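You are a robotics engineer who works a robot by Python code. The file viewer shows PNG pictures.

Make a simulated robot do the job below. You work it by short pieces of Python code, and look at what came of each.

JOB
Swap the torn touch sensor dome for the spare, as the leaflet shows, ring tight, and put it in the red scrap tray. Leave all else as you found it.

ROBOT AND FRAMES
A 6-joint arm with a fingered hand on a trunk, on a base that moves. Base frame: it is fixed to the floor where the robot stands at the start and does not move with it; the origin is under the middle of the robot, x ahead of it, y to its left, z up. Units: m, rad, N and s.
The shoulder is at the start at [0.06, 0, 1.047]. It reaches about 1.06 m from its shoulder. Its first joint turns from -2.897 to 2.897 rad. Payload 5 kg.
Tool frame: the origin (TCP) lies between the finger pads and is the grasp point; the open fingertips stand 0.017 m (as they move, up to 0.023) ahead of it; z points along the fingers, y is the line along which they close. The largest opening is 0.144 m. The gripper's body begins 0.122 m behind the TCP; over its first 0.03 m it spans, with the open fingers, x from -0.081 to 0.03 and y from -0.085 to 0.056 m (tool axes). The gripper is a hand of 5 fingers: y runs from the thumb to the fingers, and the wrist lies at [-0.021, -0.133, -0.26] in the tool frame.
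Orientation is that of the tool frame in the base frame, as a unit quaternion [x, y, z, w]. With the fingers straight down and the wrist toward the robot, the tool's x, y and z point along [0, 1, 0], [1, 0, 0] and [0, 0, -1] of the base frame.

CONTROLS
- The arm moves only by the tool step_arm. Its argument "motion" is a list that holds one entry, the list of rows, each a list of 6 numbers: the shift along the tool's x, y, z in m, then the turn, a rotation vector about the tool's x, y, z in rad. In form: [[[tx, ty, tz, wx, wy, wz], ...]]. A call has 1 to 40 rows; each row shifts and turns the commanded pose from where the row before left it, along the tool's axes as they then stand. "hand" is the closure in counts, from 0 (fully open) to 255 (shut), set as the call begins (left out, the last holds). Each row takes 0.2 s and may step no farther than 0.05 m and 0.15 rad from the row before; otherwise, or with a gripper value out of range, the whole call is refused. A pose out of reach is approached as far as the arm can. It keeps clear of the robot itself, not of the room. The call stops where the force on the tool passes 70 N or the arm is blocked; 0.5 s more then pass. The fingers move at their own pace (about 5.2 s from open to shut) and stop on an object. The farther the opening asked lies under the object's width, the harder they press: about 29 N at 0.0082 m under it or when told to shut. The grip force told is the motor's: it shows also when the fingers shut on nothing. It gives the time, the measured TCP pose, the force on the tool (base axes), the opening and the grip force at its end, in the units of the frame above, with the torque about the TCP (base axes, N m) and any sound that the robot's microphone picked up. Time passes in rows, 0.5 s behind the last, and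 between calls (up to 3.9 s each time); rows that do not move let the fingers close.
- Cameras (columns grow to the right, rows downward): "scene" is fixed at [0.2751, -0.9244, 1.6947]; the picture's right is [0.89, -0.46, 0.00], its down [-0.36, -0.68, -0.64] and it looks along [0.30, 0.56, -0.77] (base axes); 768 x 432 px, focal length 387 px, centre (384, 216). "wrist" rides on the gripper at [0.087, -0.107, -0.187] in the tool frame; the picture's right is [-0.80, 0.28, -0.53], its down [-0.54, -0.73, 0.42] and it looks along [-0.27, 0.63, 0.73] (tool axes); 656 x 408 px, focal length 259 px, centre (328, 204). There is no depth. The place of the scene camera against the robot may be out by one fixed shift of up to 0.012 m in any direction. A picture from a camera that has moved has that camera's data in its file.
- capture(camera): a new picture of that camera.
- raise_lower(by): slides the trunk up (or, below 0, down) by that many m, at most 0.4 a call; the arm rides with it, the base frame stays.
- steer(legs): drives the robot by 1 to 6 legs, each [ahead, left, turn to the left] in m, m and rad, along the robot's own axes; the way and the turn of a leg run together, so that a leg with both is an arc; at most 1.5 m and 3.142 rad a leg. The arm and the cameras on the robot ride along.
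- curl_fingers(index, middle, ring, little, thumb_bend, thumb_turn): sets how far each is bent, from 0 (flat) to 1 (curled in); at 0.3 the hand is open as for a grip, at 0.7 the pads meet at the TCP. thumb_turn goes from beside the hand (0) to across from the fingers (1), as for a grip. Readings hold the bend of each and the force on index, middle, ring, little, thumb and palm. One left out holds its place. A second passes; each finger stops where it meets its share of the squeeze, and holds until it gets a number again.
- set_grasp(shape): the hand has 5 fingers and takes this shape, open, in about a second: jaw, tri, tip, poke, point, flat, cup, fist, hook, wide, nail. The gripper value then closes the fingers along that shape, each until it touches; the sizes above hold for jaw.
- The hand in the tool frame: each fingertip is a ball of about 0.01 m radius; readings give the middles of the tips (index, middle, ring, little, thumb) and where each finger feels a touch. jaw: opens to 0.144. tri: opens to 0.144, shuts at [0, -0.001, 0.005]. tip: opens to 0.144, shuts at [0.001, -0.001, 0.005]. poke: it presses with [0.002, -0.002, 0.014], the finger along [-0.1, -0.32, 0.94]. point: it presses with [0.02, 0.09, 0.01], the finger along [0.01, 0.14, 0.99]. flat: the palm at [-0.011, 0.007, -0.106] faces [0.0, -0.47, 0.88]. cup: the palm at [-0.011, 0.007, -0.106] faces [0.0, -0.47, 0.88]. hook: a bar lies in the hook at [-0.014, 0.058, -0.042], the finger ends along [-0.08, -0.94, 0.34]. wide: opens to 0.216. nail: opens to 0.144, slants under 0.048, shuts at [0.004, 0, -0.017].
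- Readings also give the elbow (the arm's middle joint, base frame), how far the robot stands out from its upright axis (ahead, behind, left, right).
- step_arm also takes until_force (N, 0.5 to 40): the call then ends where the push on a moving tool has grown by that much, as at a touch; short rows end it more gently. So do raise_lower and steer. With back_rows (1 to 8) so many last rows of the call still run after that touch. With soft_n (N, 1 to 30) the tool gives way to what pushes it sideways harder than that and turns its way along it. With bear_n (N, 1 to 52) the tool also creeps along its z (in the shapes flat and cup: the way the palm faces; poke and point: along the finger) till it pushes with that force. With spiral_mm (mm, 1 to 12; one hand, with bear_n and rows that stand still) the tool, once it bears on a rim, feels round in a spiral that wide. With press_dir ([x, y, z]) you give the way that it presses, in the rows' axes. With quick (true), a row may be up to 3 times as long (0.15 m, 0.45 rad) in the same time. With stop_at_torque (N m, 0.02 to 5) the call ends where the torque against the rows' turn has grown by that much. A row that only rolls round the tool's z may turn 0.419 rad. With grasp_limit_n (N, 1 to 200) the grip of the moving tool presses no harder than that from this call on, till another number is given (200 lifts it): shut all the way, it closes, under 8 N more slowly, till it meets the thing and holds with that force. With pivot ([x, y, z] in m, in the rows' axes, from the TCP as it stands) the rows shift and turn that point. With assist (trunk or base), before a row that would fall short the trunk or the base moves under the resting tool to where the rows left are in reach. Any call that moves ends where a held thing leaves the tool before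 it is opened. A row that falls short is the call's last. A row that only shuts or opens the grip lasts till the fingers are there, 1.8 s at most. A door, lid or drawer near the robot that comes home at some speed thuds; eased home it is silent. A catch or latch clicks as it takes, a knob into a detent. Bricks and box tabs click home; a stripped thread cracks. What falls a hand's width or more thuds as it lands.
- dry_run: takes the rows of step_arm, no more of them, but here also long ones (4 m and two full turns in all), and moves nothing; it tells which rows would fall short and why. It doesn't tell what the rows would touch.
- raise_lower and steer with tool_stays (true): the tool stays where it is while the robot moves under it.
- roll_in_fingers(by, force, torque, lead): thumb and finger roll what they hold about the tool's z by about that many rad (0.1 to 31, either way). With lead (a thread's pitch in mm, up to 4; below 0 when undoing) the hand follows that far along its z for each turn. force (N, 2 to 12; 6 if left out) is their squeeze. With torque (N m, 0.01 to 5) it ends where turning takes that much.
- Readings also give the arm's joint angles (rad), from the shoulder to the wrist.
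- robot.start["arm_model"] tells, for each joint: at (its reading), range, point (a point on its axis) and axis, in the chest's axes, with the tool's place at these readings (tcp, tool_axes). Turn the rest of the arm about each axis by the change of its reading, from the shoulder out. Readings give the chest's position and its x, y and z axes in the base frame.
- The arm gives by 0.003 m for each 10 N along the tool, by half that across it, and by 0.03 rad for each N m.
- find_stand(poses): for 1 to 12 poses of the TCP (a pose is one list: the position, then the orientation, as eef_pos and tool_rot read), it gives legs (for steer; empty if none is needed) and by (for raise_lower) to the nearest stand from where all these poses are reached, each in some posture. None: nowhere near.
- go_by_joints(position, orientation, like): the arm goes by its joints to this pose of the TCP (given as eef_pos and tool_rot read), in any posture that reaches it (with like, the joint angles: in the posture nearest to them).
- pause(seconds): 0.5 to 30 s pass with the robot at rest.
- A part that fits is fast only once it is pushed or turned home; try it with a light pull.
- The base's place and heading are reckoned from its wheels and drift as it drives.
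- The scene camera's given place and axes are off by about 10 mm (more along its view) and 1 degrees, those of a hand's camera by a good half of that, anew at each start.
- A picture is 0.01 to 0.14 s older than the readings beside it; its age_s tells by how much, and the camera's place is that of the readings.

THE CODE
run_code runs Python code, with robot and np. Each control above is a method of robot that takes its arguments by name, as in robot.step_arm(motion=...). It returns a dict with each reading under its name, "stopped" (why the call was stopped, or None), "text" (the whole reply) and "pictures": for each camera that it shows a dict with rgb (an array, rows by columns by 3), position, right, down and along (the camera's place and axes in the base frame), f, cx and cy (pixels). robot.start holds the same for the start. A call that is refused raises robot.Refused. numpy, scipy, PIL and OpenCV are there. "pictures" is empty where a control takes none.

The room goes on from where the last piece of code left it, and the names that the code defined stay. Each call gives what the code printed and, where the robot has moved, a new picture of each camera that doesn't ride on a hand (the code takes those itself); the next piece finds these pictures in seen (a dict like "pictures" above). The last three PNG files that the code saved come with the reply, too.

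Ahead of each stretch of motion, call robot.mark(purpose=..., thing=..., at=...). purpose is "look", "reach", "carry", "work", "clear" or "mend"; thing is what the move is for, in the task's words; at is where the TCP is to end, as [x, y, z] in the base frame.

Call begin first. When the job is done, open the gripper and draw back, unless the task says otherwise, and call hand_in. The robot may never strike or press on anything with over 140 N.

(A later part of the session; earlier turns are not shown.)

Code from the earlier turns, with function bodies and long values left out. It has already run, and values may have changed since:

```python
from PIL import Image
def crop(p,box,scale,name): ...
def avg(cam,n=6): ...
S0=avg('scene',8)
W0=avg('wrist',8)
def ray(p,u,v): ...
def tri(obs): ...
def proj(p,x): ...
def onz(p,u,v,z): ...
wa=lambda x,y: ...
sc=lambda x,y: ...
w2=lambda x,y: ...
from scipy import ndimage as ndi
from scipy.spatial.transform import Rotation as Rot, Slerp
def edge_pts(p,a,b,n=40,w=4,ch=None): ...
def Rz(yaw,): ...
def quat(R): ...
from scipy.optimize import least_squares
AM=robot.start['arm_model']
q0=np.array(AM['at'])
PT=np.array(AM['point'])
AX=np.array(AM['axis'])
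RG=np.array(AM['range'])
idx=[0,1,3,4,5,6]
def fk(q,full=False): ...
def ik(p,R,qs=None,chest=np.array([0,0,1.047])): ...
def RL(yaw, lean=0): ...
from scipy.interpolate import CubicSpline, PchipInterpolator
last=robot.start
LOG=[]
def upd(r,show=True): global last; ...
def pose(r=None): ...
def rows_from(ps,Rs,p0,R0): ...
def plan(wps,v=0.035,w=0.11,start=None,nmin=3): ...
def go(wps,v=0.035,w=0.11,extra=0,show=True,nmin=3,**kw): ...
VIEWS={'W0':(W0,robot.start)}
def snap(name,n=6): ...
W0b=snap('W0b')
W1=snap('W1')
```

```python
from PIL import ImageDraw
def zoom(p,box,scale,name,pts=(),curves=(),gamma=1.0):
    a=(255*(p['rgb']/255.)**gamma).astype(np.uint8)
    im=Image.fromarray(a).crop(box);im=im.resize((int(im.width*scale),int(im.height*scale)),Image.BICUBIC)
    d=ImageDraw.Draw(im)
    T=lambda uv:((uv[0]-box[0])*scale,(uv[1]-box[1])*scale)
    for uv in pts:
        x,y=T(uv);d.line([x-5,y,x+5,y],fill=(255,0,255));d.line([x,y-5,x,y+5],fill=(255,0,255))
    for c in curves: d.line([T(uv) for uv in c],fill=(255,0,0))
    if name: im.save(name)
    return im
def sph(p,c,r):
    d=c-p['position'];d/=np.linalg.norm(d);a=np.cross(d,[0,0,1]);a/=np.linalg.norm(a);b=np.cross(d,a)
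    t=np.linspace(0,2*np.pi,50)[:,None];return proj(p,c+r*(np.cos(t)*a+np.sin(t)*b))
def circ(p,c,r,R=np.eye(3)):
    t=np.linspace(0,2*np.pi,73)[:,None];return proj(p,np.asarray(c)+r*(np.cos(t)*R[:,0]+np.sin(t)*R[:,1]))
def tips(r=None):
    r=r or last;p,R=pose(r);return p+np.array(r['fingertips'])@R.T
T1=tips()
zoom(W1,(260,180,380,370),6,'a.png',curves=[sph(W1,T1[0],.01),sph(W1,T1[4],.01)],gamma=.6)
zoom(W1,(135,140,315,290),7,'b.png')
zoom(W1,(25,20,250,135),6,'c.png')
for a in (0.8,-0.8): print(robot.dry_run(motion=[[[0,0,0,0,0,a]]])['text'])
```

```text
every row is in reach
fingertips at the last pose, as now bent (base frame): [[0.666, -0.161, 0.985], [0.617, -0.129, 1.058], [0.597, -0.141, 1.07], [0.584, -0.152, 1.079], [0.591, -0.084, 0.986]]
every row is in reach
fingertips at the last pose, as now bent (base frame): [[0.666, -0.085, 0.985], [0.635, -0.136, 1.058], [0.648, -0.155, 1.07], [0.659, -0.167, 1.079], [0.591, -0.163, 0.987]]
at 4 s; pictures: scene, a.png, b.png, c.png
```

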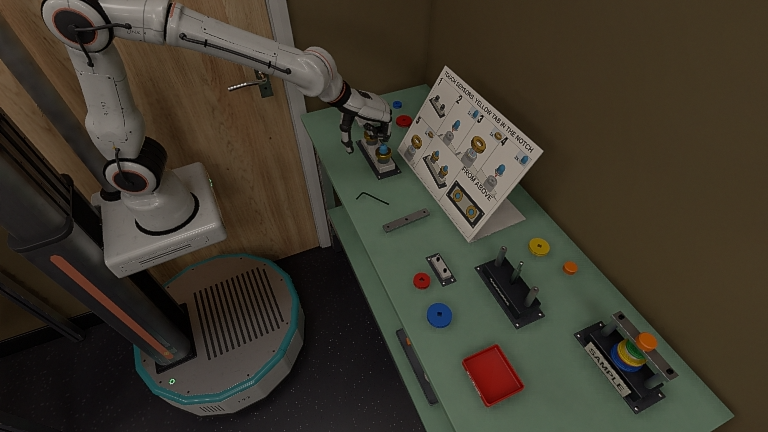

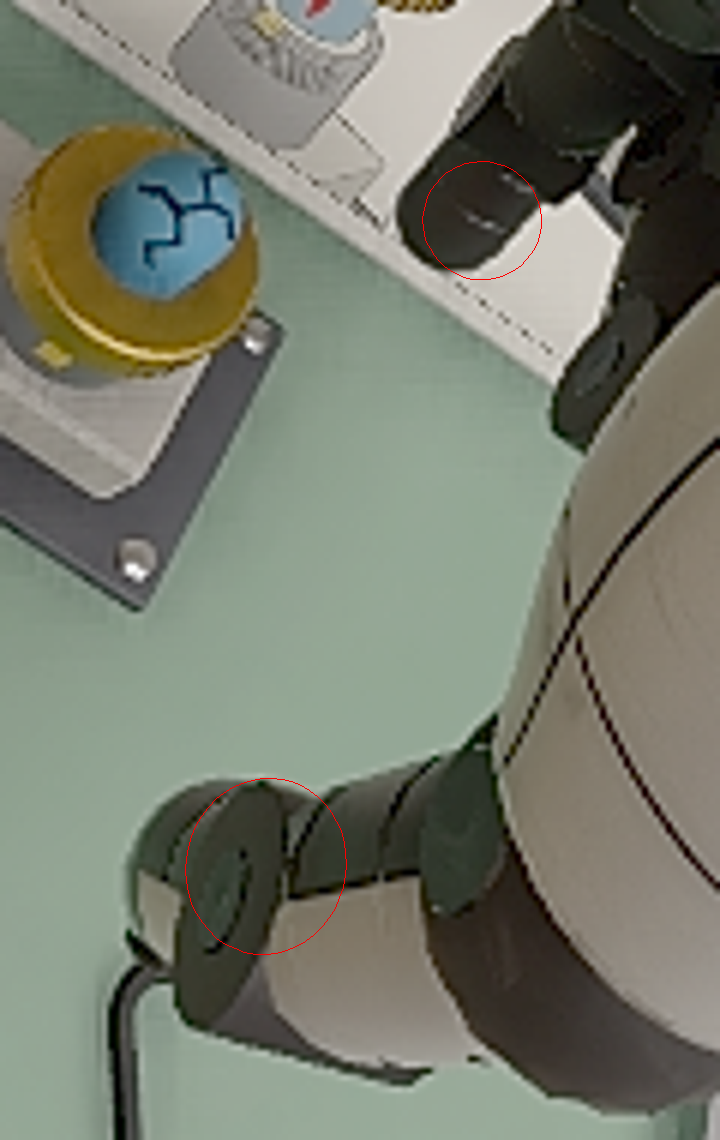

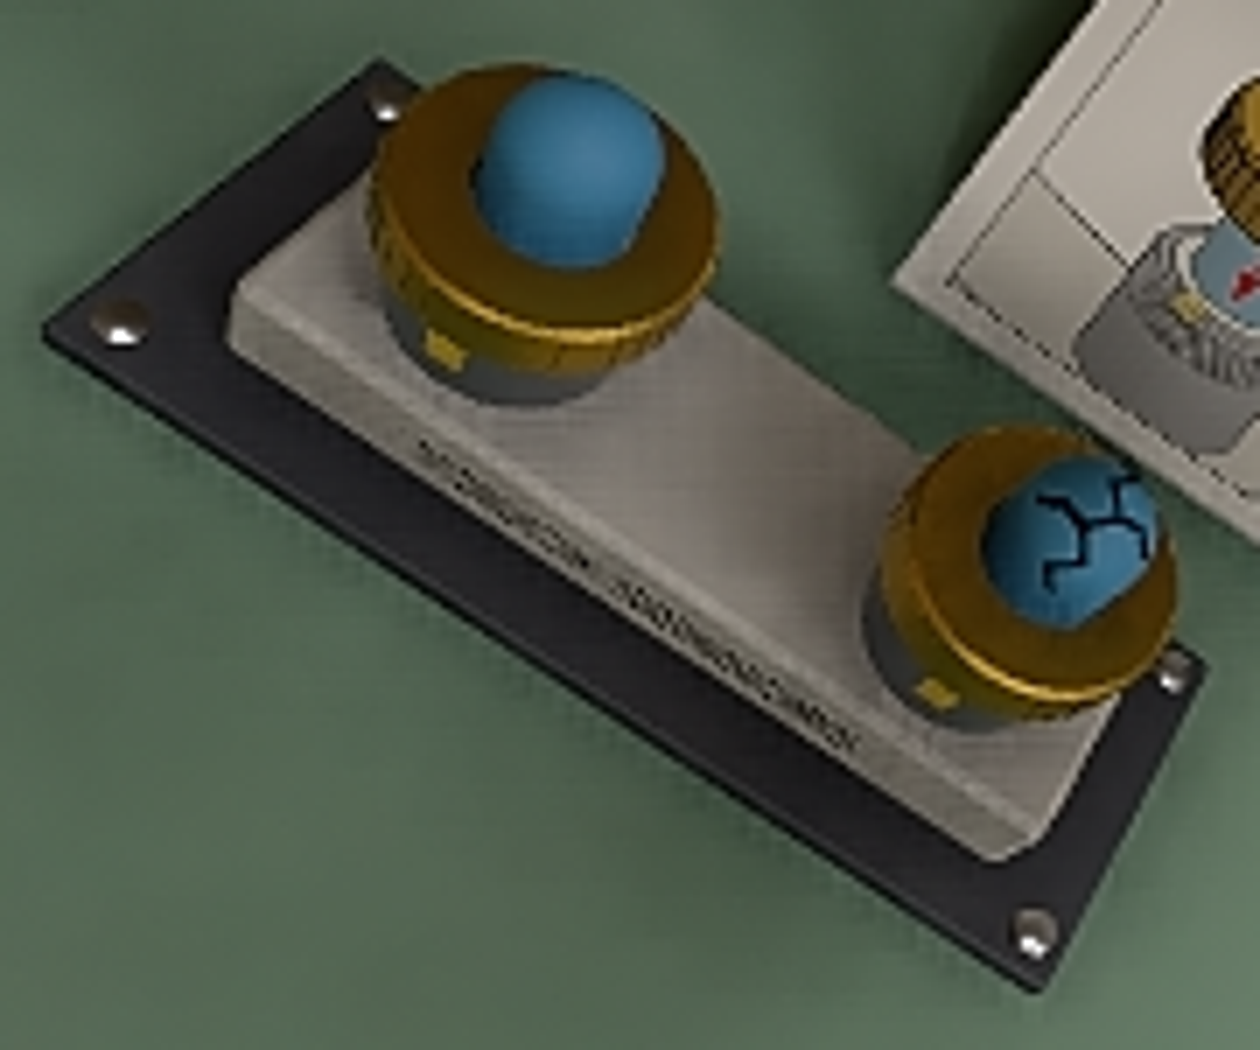

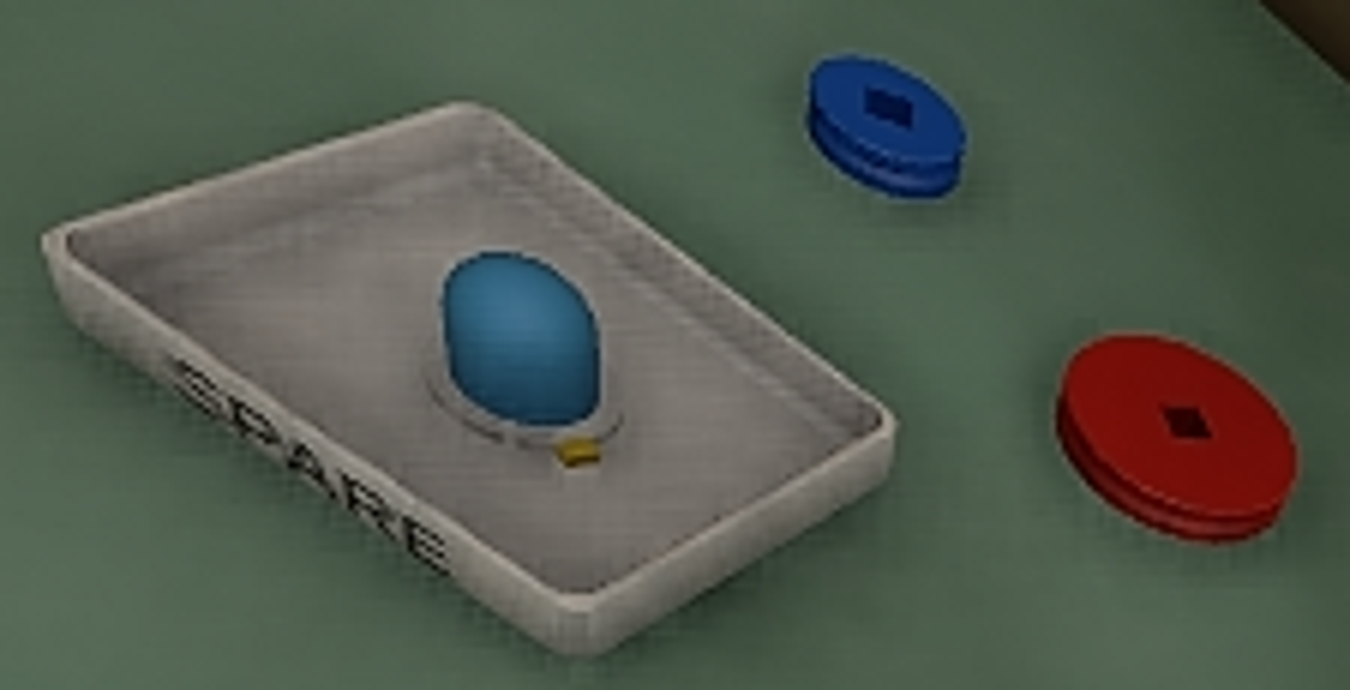

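```python
VIEWS['S0']=(S0,None)
def corr(p,x):
    C=np.array([p['right'],p['down'],p['along']]).T
    U,_,Vt=np.linalg.svd(C);C=U@Vt
    C2=C@Rot.from_rotvec(x[3:6]).as_matrix()
    q=dict(p);q['position']=np.array(p['position'])+C@x[:3];q['right'],q['down'],q['along']=C2.T
    return q
OBS={}
def add(view,off,scale,**k):
    for n,(x,y) in k.items(): OBS.setdefault(n,{})[view]=(off[0]+x/scale,off[1]+y/scale)
add('W0',(120,20),8,FL=(90,348),FR=(900,975),BR=(1081,810),sFL=(153,346),sFR=(898,928),sBR=(1044,796),dT=(900,514),dO=(488,168),mT=(801,693),mO=(405,376))
add('W1',(135,140),7,FL=(41,335),FR=(1037,992),BR=(1210,666),sFL=(121,322),sFR=(1036,932),sBR=(1175,673),lBL=(891,281),dT=(1087,531),dO=(577,157),mT=(932,703),mO=(444,364))
add('S0',(335,90),11,FL=(226,567),FR=(481,990),BR=(735,908),sFR=(488,955),sBR=(699,893),dT=(532,632),dO=(399,432),red=(760,327),blue=(684,150),lBL=(683,658),dS=(351,243),tA=(172,222),tB=(413,150),tC=(538,310),tD=(285,385))
add('W1',(25,20),6,red=(1187,423),blue=(889,107),dS=(518,322),tA=(45,238),tB=(466,100),tC=(895,420),tD=(575,607))
add('W0',(70,0),12,tC=(1040,112),tD=(585,243))
add('W0',(0,0),2,red=(388,35),lTR=(944,193),hex=(553,364),barh=(627,394),barh2=(607,438),tray=(948,691),hex2=(452,379))
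add('W1',(0,0),2,barh2=(763,777),hex2=(562,749))
add('S0',(390,55),6,lTR=(922,577),barh=(99,986))
add('S0',(440,320),8,tray=(385,690))
FT=[('W1',0,(260+452/6,180+220/6),1.5),('W1',4,(260+208/6,180+868/6),2.5)]
def bundle(extra=None,verbose=True):
    names=[n for n in OBS if len(OBS[n])>1]
    X0=np.array([tri([(VIEWS[v][0],*uv) for v,uv in OBS[n].items()])[0] for n in names])
    wv=[v for v in VIEWS if v[0]=='W' and any(v in OBS[n] for n in names)]
    def cams(x):
        C={}
        for i,v in enumerate(wv): C[v]=corr(corr(VIEWS[v][0],x[:6]),x[12+6*i:18+6*i])
        C['S0']=corr(S0,x[6:12]);return C
    m=12+6*len(wv)
    def f(x):
        C=cams(x);X=x[m:].reshape(-1,3);r=[x[:3]/.004,x[3:6]/.007,x[6:9]/.012,x[9:12]/.012,(x[12:m].reshape(-1,6)/np.array([.0003]*3+[.001]*3)).ravel()]
        for i,n in enumerate(names):
            for v,uv in OBS[n].items(): r.append((proj(C[v],X[i])-uv)/(0.25 if n.startswith('auto') else .5))
        for v,k,uv,s in FT: r.append((proj(corr(VIEWS[v][0],x[:6]),tips(VIEWS[v][1])[k])-uv)/s)
        D=dict(zip(names,X))
        for grp in (['FL','FR','BR'],['sFL','sFR','sBR'],['dT','dO'],['tA','tB','tC','tD']):
            z=np.array([D[g][2] for g in grp]);r.append((z-z.mean())/.0003)
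        if extra: r+=extra(x,D,C)
        return np.concatenate(r)
    sol=least_squares(f,np.r_[np.zeros(m),X0.ravel()],loss='soft_l1',f_scale=2,x_scale=.001)
    x=sol.x;cov=np.linalg.inv(sol.jac.T@sol.jac);sd=np.sqrt(np.diag(cov))
    D=dict(zip(names,x[m:].reshape(-1,3)));C=cams(x)
    print('wrist',x[:6],sd[:6]);print('scene',x[6:12])
    if verbose:
      for i,n in enumerate(names):
        if not n.startswith('auto'): print(n,D[n],sd[m+3*i:m+3*i+3],[round(float(np.linalg.norm(proj(C[v],D[n])-uv)),1) for v,uv in OBS[n].items()])
    return x,D,C
xc,D,C=bundle()
```

```text
wrist [ 0.0034 -0.0009  0.0012 -0.0048  0.0078 -0.012 ] [0.0016 0.0016 0.0031 0.0042 0.0046 0.0036]
scene [-0.0067 -0.0074  0.0158  0.0148 -0.0094  0.0019]
FL [0.6597 0.0553 0.8575] [0.0022 0.0021 0.0033] [0.2, 0.2, 0.3]
FR [ 0.6456 -0.143   0.8575] [0.0021 0.0019 0.0033] [0.2, 0.1, 0.4]
BR [ 0.725  -0.149   0.8575] [0.0024 0.002  0.0033] [0.2, 0.3, 0.2]
sFL [0.6666 0.0473 0.8617] [0.0022 0.002  0.0033] [0.1, 0.1]
sFR [ 0.6535 -0.1366  0.8617] [0.0021 0.0019 0.0033] [0.2, 0.2, 0.3]
sBR [ 0.7166 -0.1412  0.8617] [0.0023 0.0019 0.0033] [0.3, 0.1, 0.2]
dT [ 0.6877 -0.0954  0.9323] [0.0022 0.0018 0.0032] [0.4, 0.1, 0.3]
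dO [0.6942 0.0008 0.9324] [0.0023 0.0018 0.0033] [0.5, 0.3, 0.4]
mT [ 0.6695 -0.0944  0.8884] [0.0023 0.0018 0.0035] [0.2, 0.1]
mO [0.6761 0.0018 0.8888] [0.0024 0.0019 0.0038] [0.2, 0.1]
lBL [ 0.7612 -0.0499  0.8603] [0.0028 0.002  0.0039] [0.1, 0.2]
red [0.8578 0.0746 0.8664] [0.0036 0.0024 0.0042] [0.2, 0.0, 0.1]
blue [0.8851 0.1746 0.8665] [0.0046 0.0033 0.0049] [0.2, 0.1]
dS [0.7541 0.1614 0.8783] [0.004  0.0037 0.0055] [0.3, 0.1]
tA [0.7166 0.2139 0.8703] [0.0029 0.0032 0.0041] [0.8, 0.2]
tB [0.801  0.21   0.8703] [0.0034 0.0031 0.0041] [0.2, 0.0]
tC [0.7972 0.1124 0.8703] [0.0032 0.0024 0.0041] [0.0, 0.1, 0.2]
tD [0.7112 0.1169 0.8703] [0.0028 0.0025 0.0041] [0.6, 0.3, 0.5]
lTR [ 0.8987 -0.4743  1.1173] [0.0043 0.0027 0.0038] [0.1, 0.1]
barh [ 0.6404 -0.3257  0.8658] [0.0028 0.0022 0.0039] [0.0, 0.0]
barh2 [ 0.583  -0.3258  0.8642] [0.0023 0.0022 0.0033] [0.4, 0.3]
tray [ 0.545  -0.816   0.8712] [0.0035 0.0048 0.0044] [0.2, 0.1]
hex2 [ 0.5529 -0.1848  0.8561] [0.002  0.0019 0.0032] [0.1, 0.1]
at 4 s; pictures: none, as the robot has not moved
```

```python
robot.mark(purpose='reach',thing='ring of the torn touch sensor',at=[0.688,-0.095,0.918])
go([([0.6885,-0.0955,0.965],Rz(0))],v=0.025)
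W2=snap('W2')
P=corr(W2,xc)
c=D['dT']
def ringc(P,c,zs,rs): return [circ(P,[c[0],c[1],z],r) for z,r in zip(zs,rs)]
zoom(W2,(0,0,656,408),2,'a.png')
zoom(P,(130,170,370,350),6,'b.png',pts=[proj(P,D[n]) for n in D])
zoom(C['W0'],(150,25,260,125),10,'c.png',curves=ringc(C['W0'],c,[.917,.905],[.0245,.0245])+ringc(C['W0'],D['dO'],[.917,.905],[.0245,.0245])+[sph(C['W0'],D['dO'],.0115)])
```

```text
t: 5.5
eef_pos: [0.6899, -0.0929, 0.9642]
tool_rot: [0.707, 0.707, -0.001, -0.001]
force: [1.0, 0.5, 0.2]
torque: [-0.03, -0.02, 0.01]
finger_gap: 0.0868
grip_force: 0.0
shape: tip
bend: [0.45, 0.93, 0.95, 0.96, 0.47, 1.0]
finger forces: [0.0, 0.0, 0.0, 0.0, 0.0, 0.1]
fingertips: [[0.0, 0.0526, 0.0059], [-0.0134, -0.0049, -0.067], [-0.0349, -0.01, -0.079], [-0.0525, -0.0114, -0.0878], [0.0004, -0.0548, 0.0046]]
joint angles: [0.227, 0.253, 0.0, 1.798, 0.155, 0.555, -0.59]
elbow: [0.184, -0.0283, 1.3806]
joints allow a turn about the tool's z of: [0.0, -1.745]
trunk travel left (down, up): [-0.456, 0.134]
robot x, y, heading: [0.0003, -0.0016, 0.0]
stands out: [0.768, 0.319, 0.319, 0.319]
chest position: [0.0014, 0.0013, 1.0467]
chest axes: [[1.0, 0.0, -0.0011], [0.0, 1.0, -0.0001], [0.0011, 0.0001, 1.0]]
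at 6 s; pictures: scene, a.png, b.png, c.png
```

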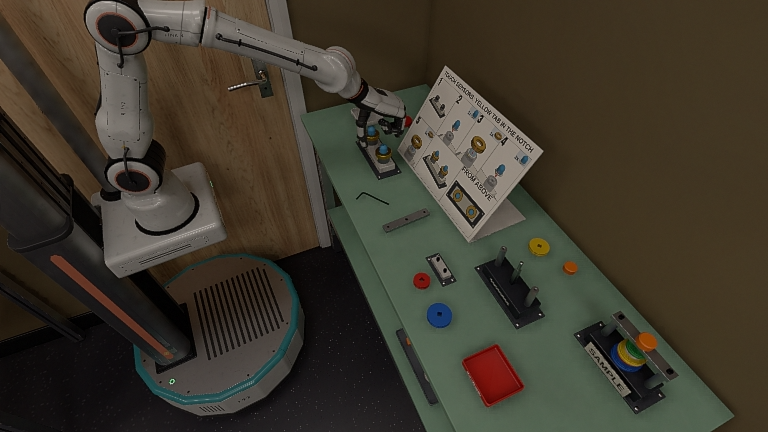

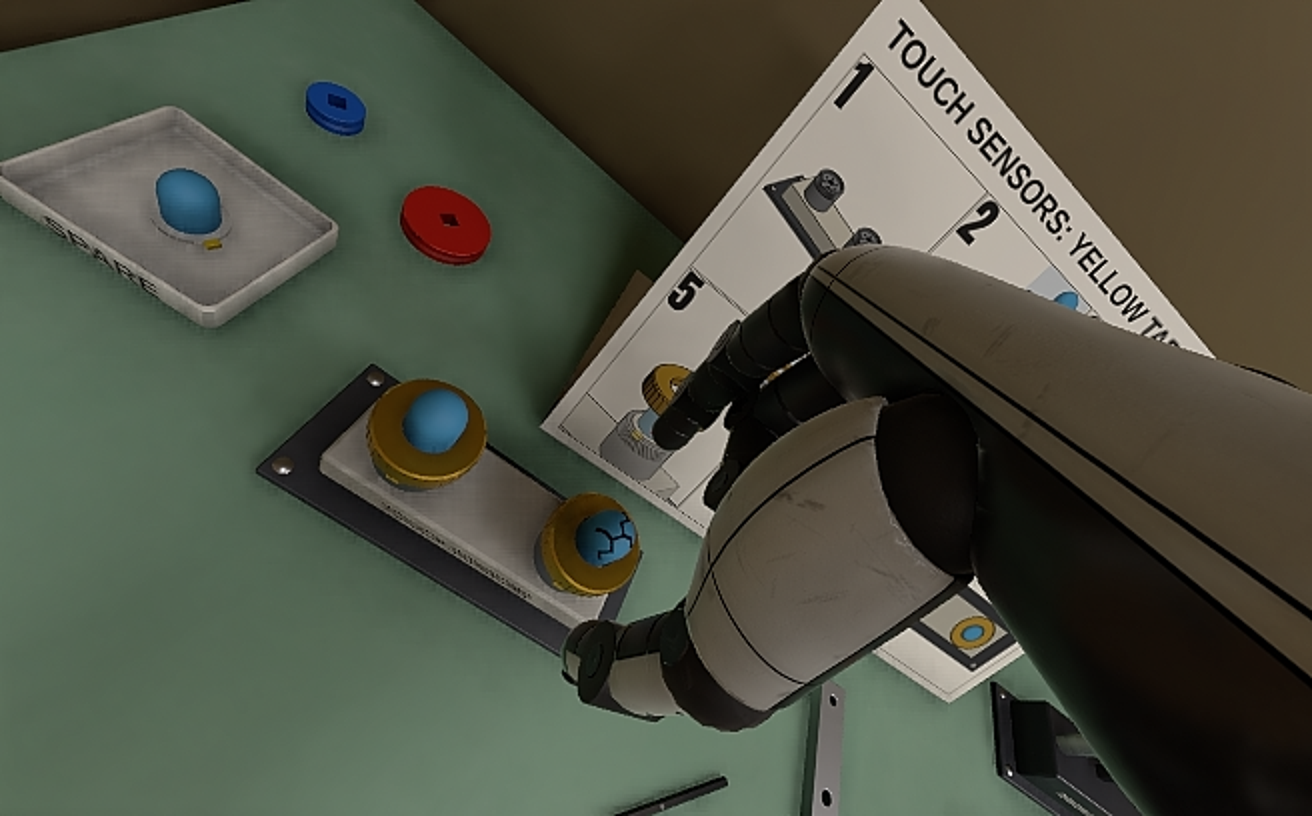

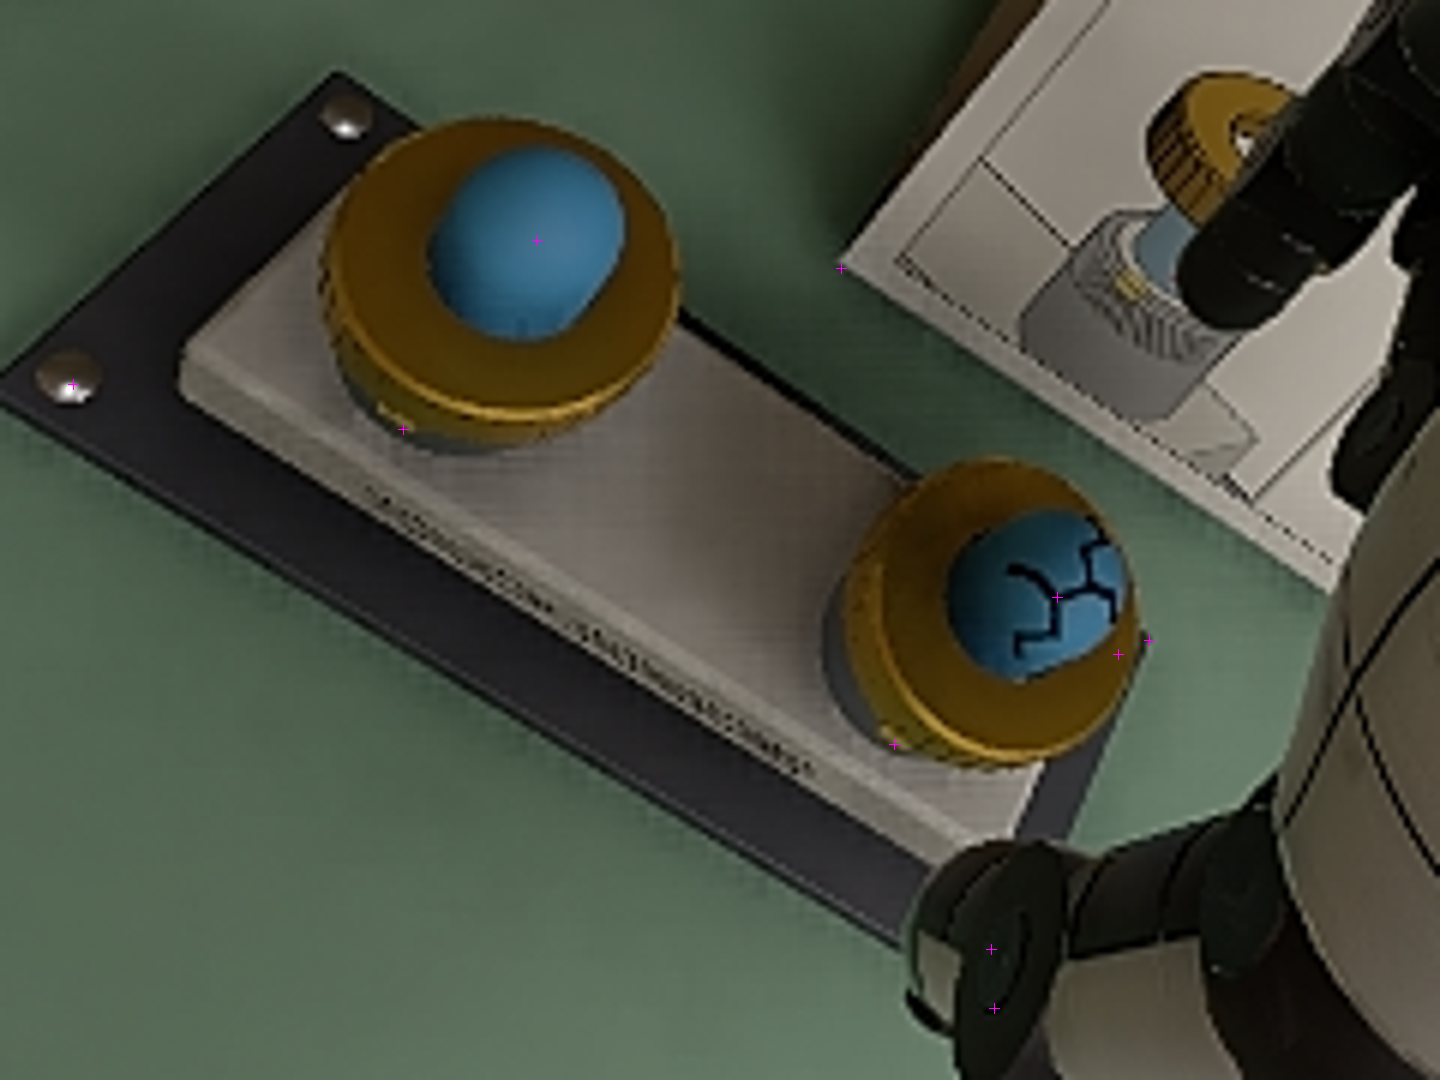

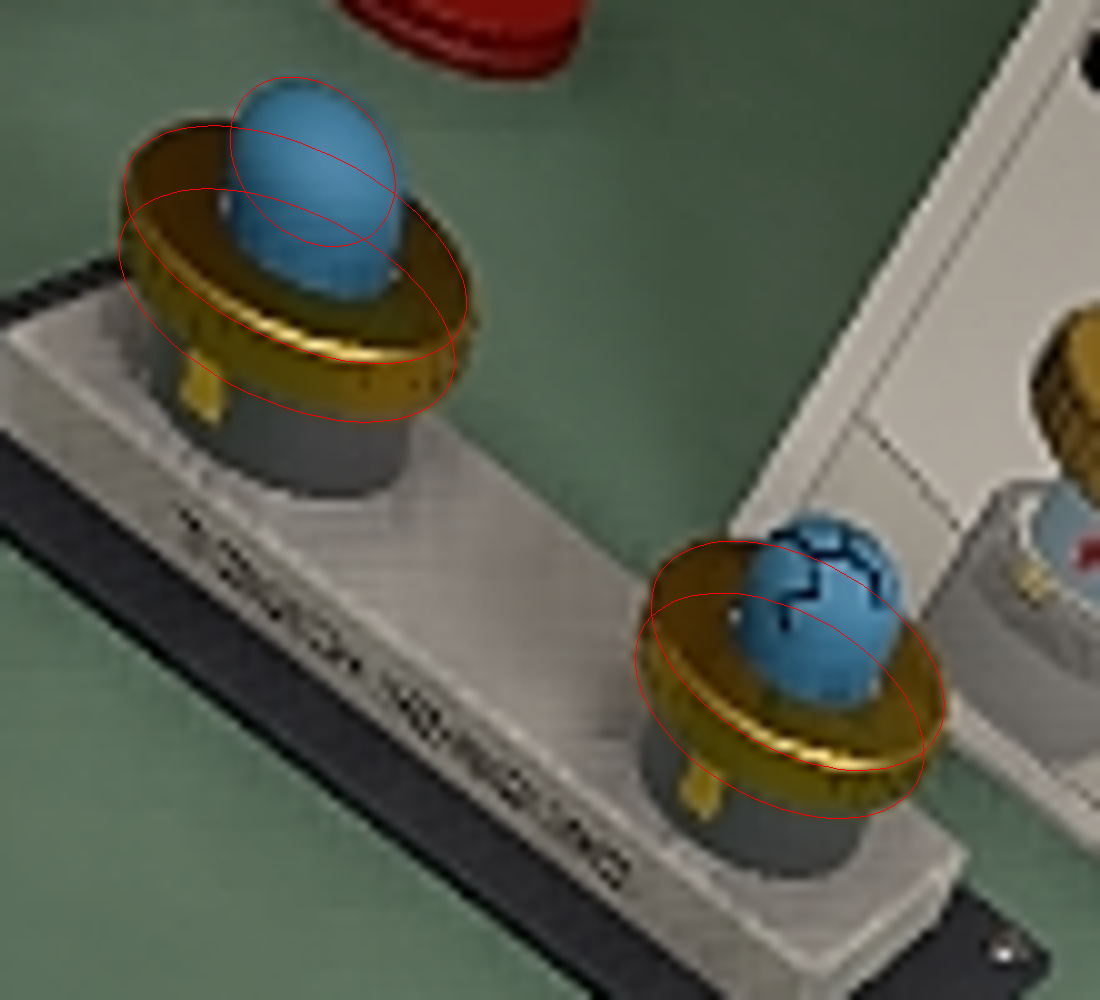

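```python
def camR(p): return np.array([p['right'],p['down'],p['along']]).T
for v in ('W0','W0b','W1','W2'):
    p,r=VIEWS[v];pp,R=pose(r);print(v,R.T@(p['position']-pp),Rot.from_matrix(R.T@camR(p)).as_rotvec())
print(robot.capture(camera='wrist').keys())
add('W2',(130,170),6,sFL=(69,377),dT=(1054,590),dO=(538,236),lBL=(839,261),BL=(337,68),sBL=(346,116),BR=(1150,636))
add('W1',(135,140),7,BL=(380,57),sBL=(388,103))
zoom(W2,(0,30,250,170),6,'a.png')
zoom(W2,(110,220,150,250),12,'b.png')
zoom(W2,(300,160,400,250),10,'c.png',gamma=.5,curves=[sph(corr(W2,xc),tips()[0],.009)])
```

```text
W0 [ 0.0871 -0.1088 -0.1876] [-0.6116  0.8029  2.4803]
W0b [ 0.0874 -0.1088 -0.1874] [-0.6129  0.8032  2.4795]
W1 [ 0.0871 -0.1063 -0.1853] [-0.6105  0.8011  2.4818]
W2 [ 0.0872 -0.1079 -0.1862] [-0.6112  0.7976  2.484 ]
dict_keys(['stopped', 'text', 'taken', 'pictures'])
at 6 s; pictures: a.png, b.png, c.png
```

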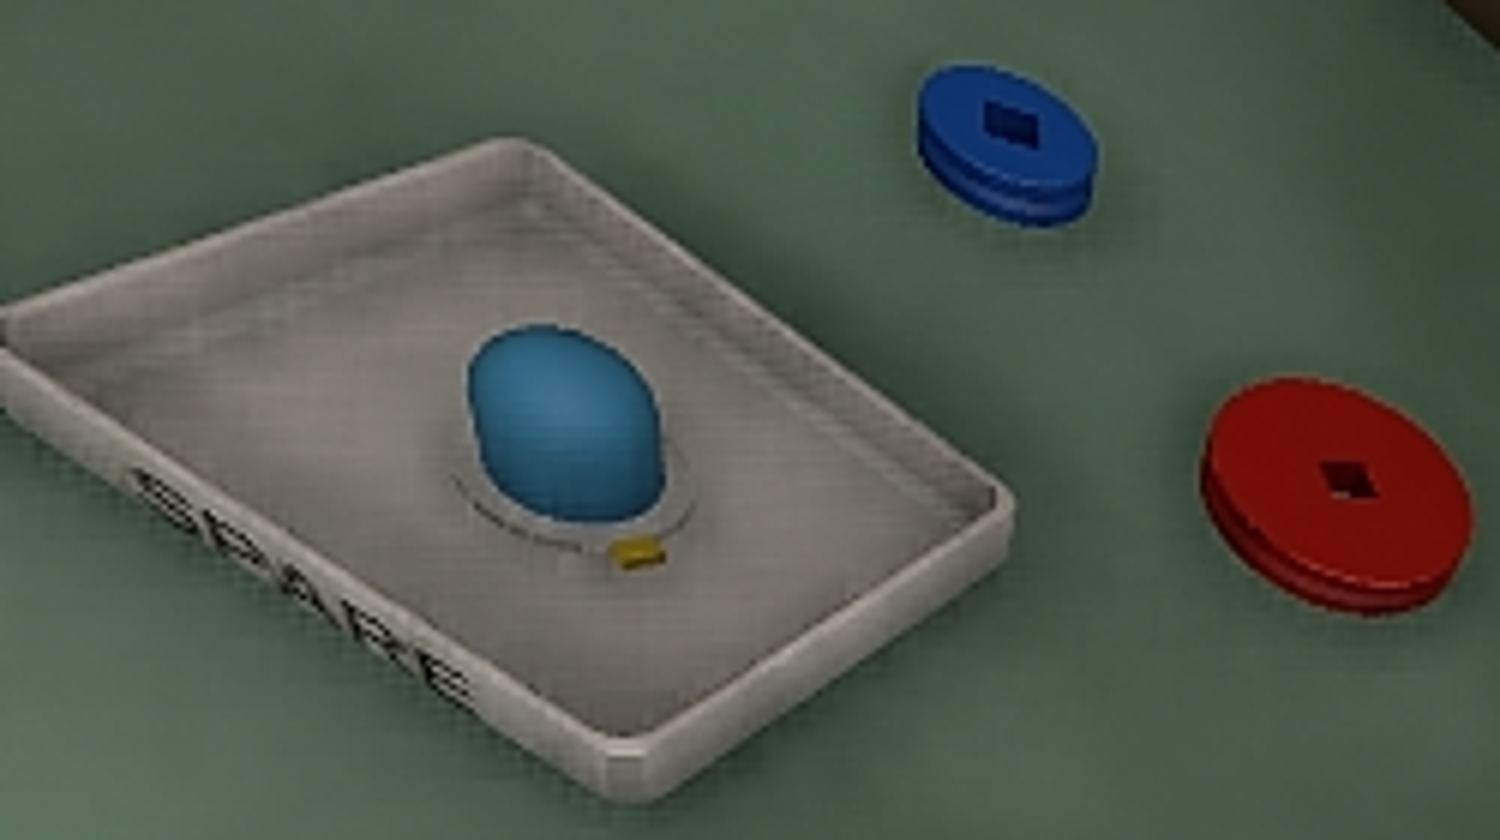

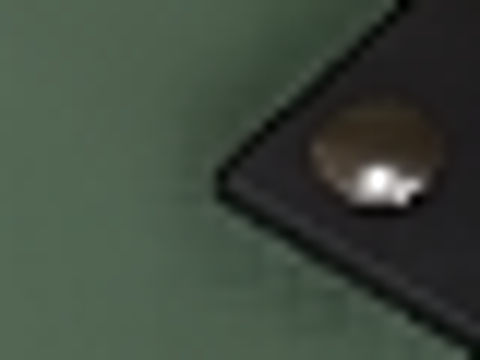

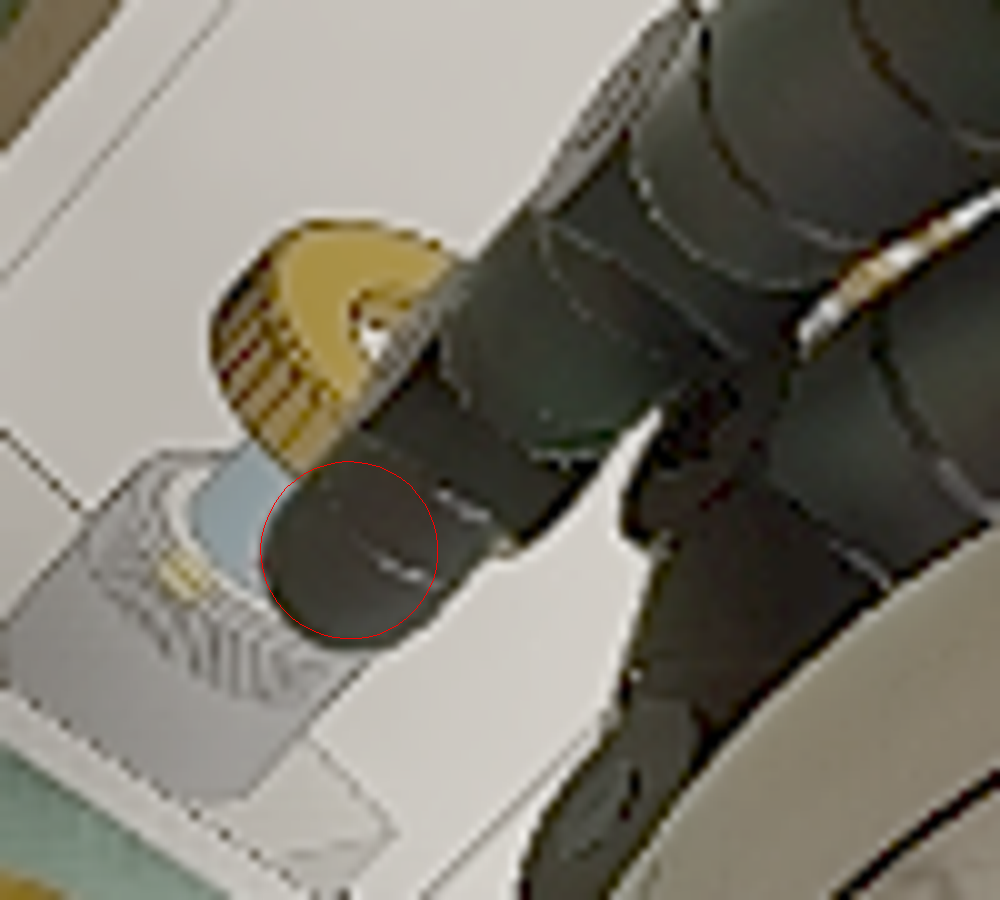

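```python
add('W2',(0,30),6,red=(1348,479),blue=(1011,124),tB=(512,134),tC=(1016,500),tD=(621,756))
add('W2',(110,220),12,FL=(211,186))
FT=[('W2',0,(335.2,215.8),1.0),('W2',4,(260+208/6,180+868/6),2.5)]
MOUNT_T=np.array([0.0871,-0.1074,-0.1866])
MOUNT_R=Rot.from_rotvec([-0.6113,0.8008,2.4818]).as_matrix()
def toolcam(x):   # corrected wrist camera, in the tool frame
    q=dict(W2);q['position']=MOUNT_T;q['right'],q['down'],q['along']=MOUNT_R.T;return corr(q,x[:6])
def tool_of(Cv,x):  # tool pose from a fitted camera
    t=toolcam(x);R=camR(Cv)@camR(t).T;return Cv['position']-R@t['position'],R
def bundle(extra=None,verbose=True):
    names=[n for n in OBS if len(OBS[n])>1]
    X0=np.array([tri([(VIEWS[v][0],*uv) for v,uv in OBS[n].items()])[0] for n in names])
    wv=[v for v in VIEWS if v[0]=='W' and any(v in OBS[n] for n in names)]
    def cams(x):
        C={}
        for i,v in enumerate(wv): C[v]=corr(corr(VIEWS[v][0],x[:6]),x[12+6*i:18+6*i])
        C['S0']=corr(S0,x[6:12]);return C
    m=12+6*len(wv)
    byv={v:([i for i,n in enumerate(names) if v in OBS[n]],np.array([OBS[n][v] for n in names if v in OBS[n]])) for v in wv+['S0']}
    def f(x):
        C=cams(x);X=x[m:].reshape(-1,3);r=[x[:3]/.004,x[3:6]/.007,x[6:9]/.012,x[9:12]/.012,(x[12:m].reshape(-1,6)/np.array([.001]*3+[.002]*3)).ravel()]
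        for v,(ii,uv) in byv.items(): r.append(((proj(C[v],X[ii])-uv)/.3).ravel())
        tc=toolcam(x)
        for v,k,uv,s in FT: r.append((proj(tc,np.array(VIEWS[v][1]['fingertips'][k]))-uv)/s)
        D=dict(zip(names,X))
        for grp in (['FL','FR','BR','BL'],['sFL','sFR','sBR','sBL'],['dT','dO'],['tA','tB','tC','tD'],['red','blue']):
            z=np.array([D[g][2] for g in grp]);r.append((z-z.mean())/.0003)
        if extra: r+=extra(x,D,C)
        return np.concatenate(r)
    sol=least_squares(f,np.r_[np.zeros(m),X0.ravel()],loss='soft_l1',f_scale=2,x_scale=.001)
    x=sol.x;cov=np.linalg.inv(sol.jac.T@sol.jac);sd=np.sqrt(np.diag(cov))
    D=dict(zip(names,x[m:].reshape(-1,3)));C=cams(x)
    print('wrist',x[:6],sd[:6]);print('scene',x[6:12])
    for v in wv: print(v,'tool fit',tool_of(C[v],x)[0],'read',VIEWS[v][1]['eef_pos'])
    if verbose:
      for i,n in enumerate(names):
        print(n,D[n],sd[m+3*i:m+3*i+3],[round(float(np.linalg.norm(proj(C[v],D[n])-uv)),1) for v,uv in OBS[n].items()])
    return x,D,C
xc,D,C=bundle()
for r in [robot.start]+LOG: print(fk(np.array(r['joint angles']))[0]+[0,0,1.047],r['eef_pos'])
```

```text
wrist [ 0.0025 -0.0003  0.0026 -0.0037  0.0091 -0.0136] [0.0013 0.0014 0.0032 0.0043 0.0042 0.004 ]
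scene [-0.0062 -0.0067  0.0169  0.0149 -0.0089 -0.0004]
W0 tool fit [ 0.4184 -0.2977  1.0675] read [0.4196, -0.2977, 1.0659]
W1 tool fit [ 0.6304 -0.1242  0.9896] read [0.629, -0.1247, 0.9906]
W2 tool fit [ 0.6887 -0.0935  0.963 ] read [0.6899, -0.0929, 0.9642]
FL [0.6604 0.0554 0.8562] [0.0024 0.0019 0.0031] [0.1, 0.2, 0.3, 0.1]
FR [ 0.6466 -0.1431  0.8561] [0.0022 0.0017 0.0031] [0.2, 0.1, 0.4]
BR [ 0.7261 -0.1491  0.8563] [0.0024 0.0018 0.0031] [0.3, 0.2, 0.3, 0.2]
sFL [0.6672 0.0473 0.8603] [0.0024 0.0018 0.0031] [0.1, 0.1, 0.0]
sFR [ 0.6545 -0.1367  0.8602] [0.0022 0.0017 0.0031] [0.2, 0.3, 0.3]
sBR [ 0.7177 -0.1412  0.8602] [0.0024 0.0017 0.0031] [0.3, 0.2, 0.2]
dT [ 0.6886 -0.0951  0.9309] [0.0022 0.0016 0.0029] [0.5, 0.0, 0.2, 0.2]
dO [0.6946 0.0005 0.9313] [0.0023 0.0017 0.003 ] [0.6, 0.0, 0.4, 0.4]
mT [ 0.6705 -0.0944  0.8868] [0.0023 0.0016 0.0031] [0.2, 0.1]
mO [0.6769 0.0019 0.8873] [0.0024 0.0017 0.0033] [0.2, 0.1]
lBL [ 0.7625 -0.0495  0.8587] [0.0026 0.0018 0.0033] [0.2, 0.2, 0.1]
red [0.8586 0.0751 0.865 ] [0.0032 0.0021 0.0034] [0.2, 0.2, 0.1, 0.2]
blue [0.8857 0.1748 0.865 ] [0.0035 0.0026 0.0035] [0.2, 0.0, 0.1]
dS [0.7544 0.1613 0.8771] [0.0034 0.0029 0.0041] [0.4, 0.1]
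tA [0.7164 0.2131 0.8697] [0.0029 0.0028 0.0034] [0.8, 0.2]
tB [0.801  0.2093 0.8697] [0.0032 0.0028 0.0034] [0.2, 0.3, 0.3]
tC [0.797  0.1119 0.8697] [0.003  0.0022 0.0034] [0.1, 0.3, 0.1, 0.2]
tD [0.7106 0.1165 0.8697] [0.0026 0.0021 0.0034] [0.6, 0.4, 0.8, 0.5]
lTR [ 0.8993 -0.474   1.1171] [0.0037 0.0027 0.0033] [0.0, 0.0]
barh [ 0.6414 -0.326   0.8648] [0.0026 0.002  0.0033] [0.0, 0.0]
barh2 [ 0.5841 -0.3262  0.8628] [0.0024 0.002  0.0032] [0.4, 0.2]
tray [ 0.5464 -0.8164  0.871 ] [0.0035 0.0043 0.0038] [0.1, 0.1]
hex2 [ 0.5539 -0.1851  0.8544] [0.0022 0.0017 0.0031] [0.1, 0.1]
BL [0.7405 0.0505 0.8562] [0.0026 0.0019 0.0031] [0.1, 0.1]
sBL [0.7307 0.0429 0.8602] [0.0025 0.0019 0.0031] [0.2, 0.2]
[ 0.4189 -0.2965  1.0681] [0.4196, -0.2977, 1.0659]
[ 0.4185 -0.2959  1.0677] [0.4194, -0.2978, 1.0662]
[ 0.6289 -0.1243  0.9913] [0.629, -0.1247, 0.9906]
[ 0.6873 -0.093   0.9645] [0.6899, -0.0929, 0.9642]
at 6 s; pictures: none, as the robot has not moved
```

```python
def step(rows,show=True,**kw): return upd(robot.step_arm(motion=[[[float(a) for a in r] for r in rows]],**kw),show)
def brief(r=None):
    r=r or last
    skip={'text','pictures','elbow','trunk travel left (down, up)','stands out','chest position','chest axes','robot x, y, heading','shape','bend','fingertips'}
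    print({k:v for k,v in r.items() if k not in skip},'tips',r['fingertips'][0],r['fingertips'][4])
step([[0,0.0001,z,0,0,0] for z in (0.005,0.011,0.013,0.011,0.0065)],hand=132,show=False);brief()
W3=snap('W3');P=corr(W3,xc)
print(tool_of(P,xc)[0],fk(np.array(last['joint angles']))[0]+[0,0,1.047])
zoom(P,(130,170,400,370),5,'a.png',pts=[proj(P,D[n]) for n in D],curves=ringc(P,D['dT'],[.916,.9035],[.025,.025]),gamma=.8)
```

```text
{'stopped': None, 't': 7.0, 'eef_pos': [0.6889, -0.0944, 0.9179], 'tool_rot': [0.707, 0.707, -0.001, 0.002], 'force': [0.2, 0.2, 0.4], 'torque': [0.0, 0.01, -0.01], 'finger_gap': 0.0667, 'grip_force': 0.1, 'finger forces': [0.1, 0.1, 0.0, 0.0, 0.0, 0.0], 'joint angles': [0.23, 0.304, 0.0, 1.85, 0.269, 0.435, -0.651], "joints allow a turn about the tool's z of": [0.0, -1.92]} tips [0.0, 0.0438, 0.0067] [0.0002, -0.0449, 0.0043]
[ 0.689  -0.095   0.9181] [ 0.6876 -0.0948  0.92  ]
at 7 s; pictures: scene, a.png
```

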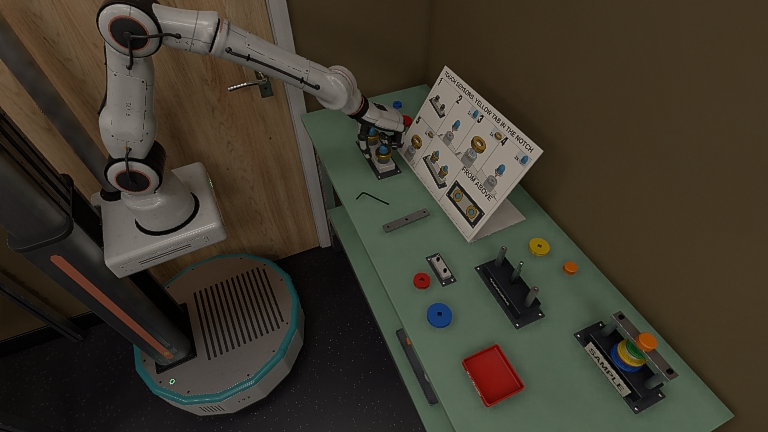

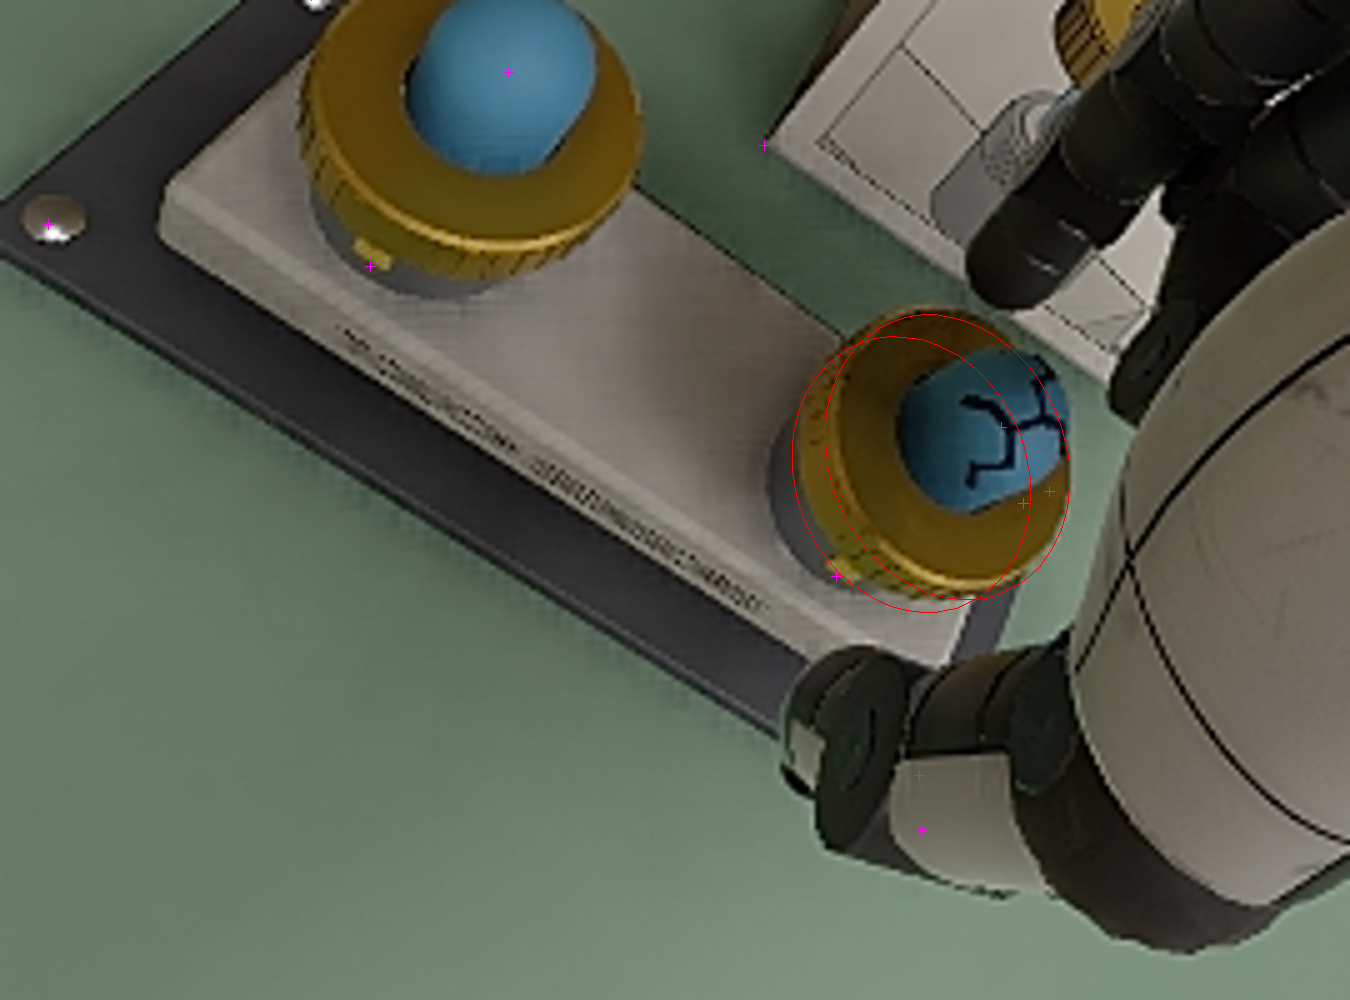

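```python
robot.mark(purpose='work',thing='ring of the torn touch sensor: unscrew',at=[0.6886,-0.095,0.922])
step([[0]*6]*4,hand=255,grasp_limit_n=6)
W4=snap('W4');P=corr(W4,xc)
T=tips()
zoom(P,(260,200,380,330),8,'a.png',curves=[sph(P,T[0],.01),sph(P,T[4],.011)],gamma=.7)
```

```text
t: 9.5
eef_pos: [0.6889, -0.0942, 0.918]
tool_rot: [0.707, 0.708, -0.001, 0.002]
force: [1.9, 1.1, 0.7]
mean force: [0.68, 0.15, -0.01]
torque: [0.0, 0.01, 0.04]
finger_gap: 0.0461
grip_force: 5.6
shape: tip
bend: [0.55, 1.0, 1.0, 1.0, 0.59, 1.0]
finger forces: [6.0, 0.0, 0.0, 0.0, 4.7, 0.0]
fingertips: [[0.0004, 0.036, 0.0069], [-0.0138, -0.0042, -0.0816], [-0.0359, -0.0087, -0.0913], [-0.052, -0.0096, -0.0994], [-0.0005, -0.0306, 0.0046]]
touch: [[-0.001, 0.0294, 0.006], -, -, -, [0.0012, -0.0207, 0.0052]]
joint angles: [0.23, 0.304, 0.0, 1.85, 0.271, 0.435, -0.653]
elbow: [0.199, -0.0305, 1.3726]
joints allow a turn about the tool's z of: [0.0, -1.92]
trunk travel left (down, up): [-0.456, 0.134]
robot x, y, heading: [0.0003, -0.0016, 0.0]
stands out: [0.76, 0.319, 0.319, 0.319]
chest position: [0.0015, 0.0013, 1.0467]
chest axes: [[1.0, 0.0, -0.0012], [0.0, 1.0, -0.0001], [0.0012, 0.0001, 1.0]]
at 9 s; pictures: scene, a.png
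```

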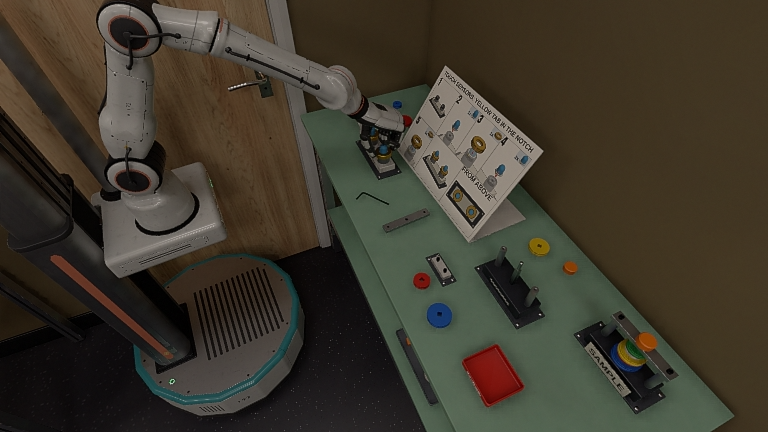

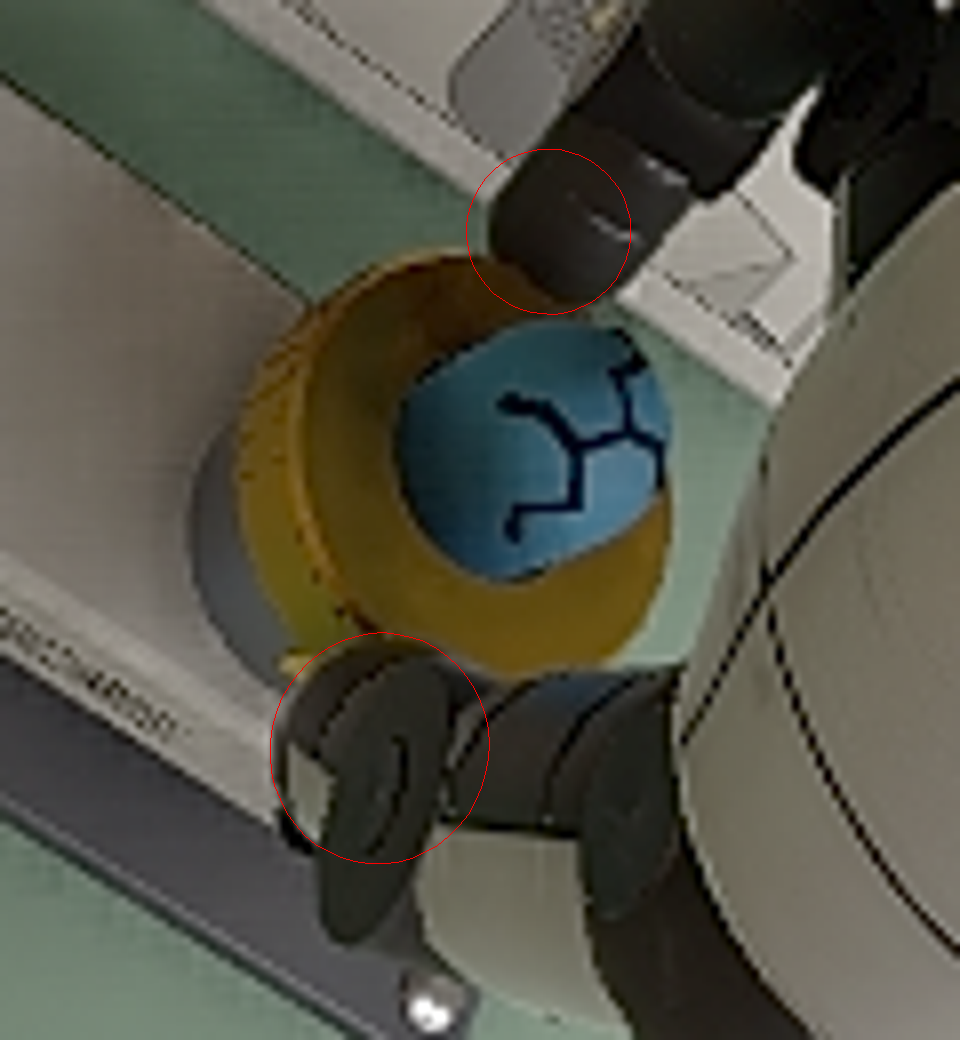

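```python
zoom(W4,(280,210,360,300),13,'a.png',gamma=.45)
zoom(W3,(275,200,360,300),12,'b.png',gamma=.45)
zoom(W3,(110,60,310,250),6,'c.png',gamma=.8)
```

```text
at 9 s; pictures: a.png, b.png, c.png
```

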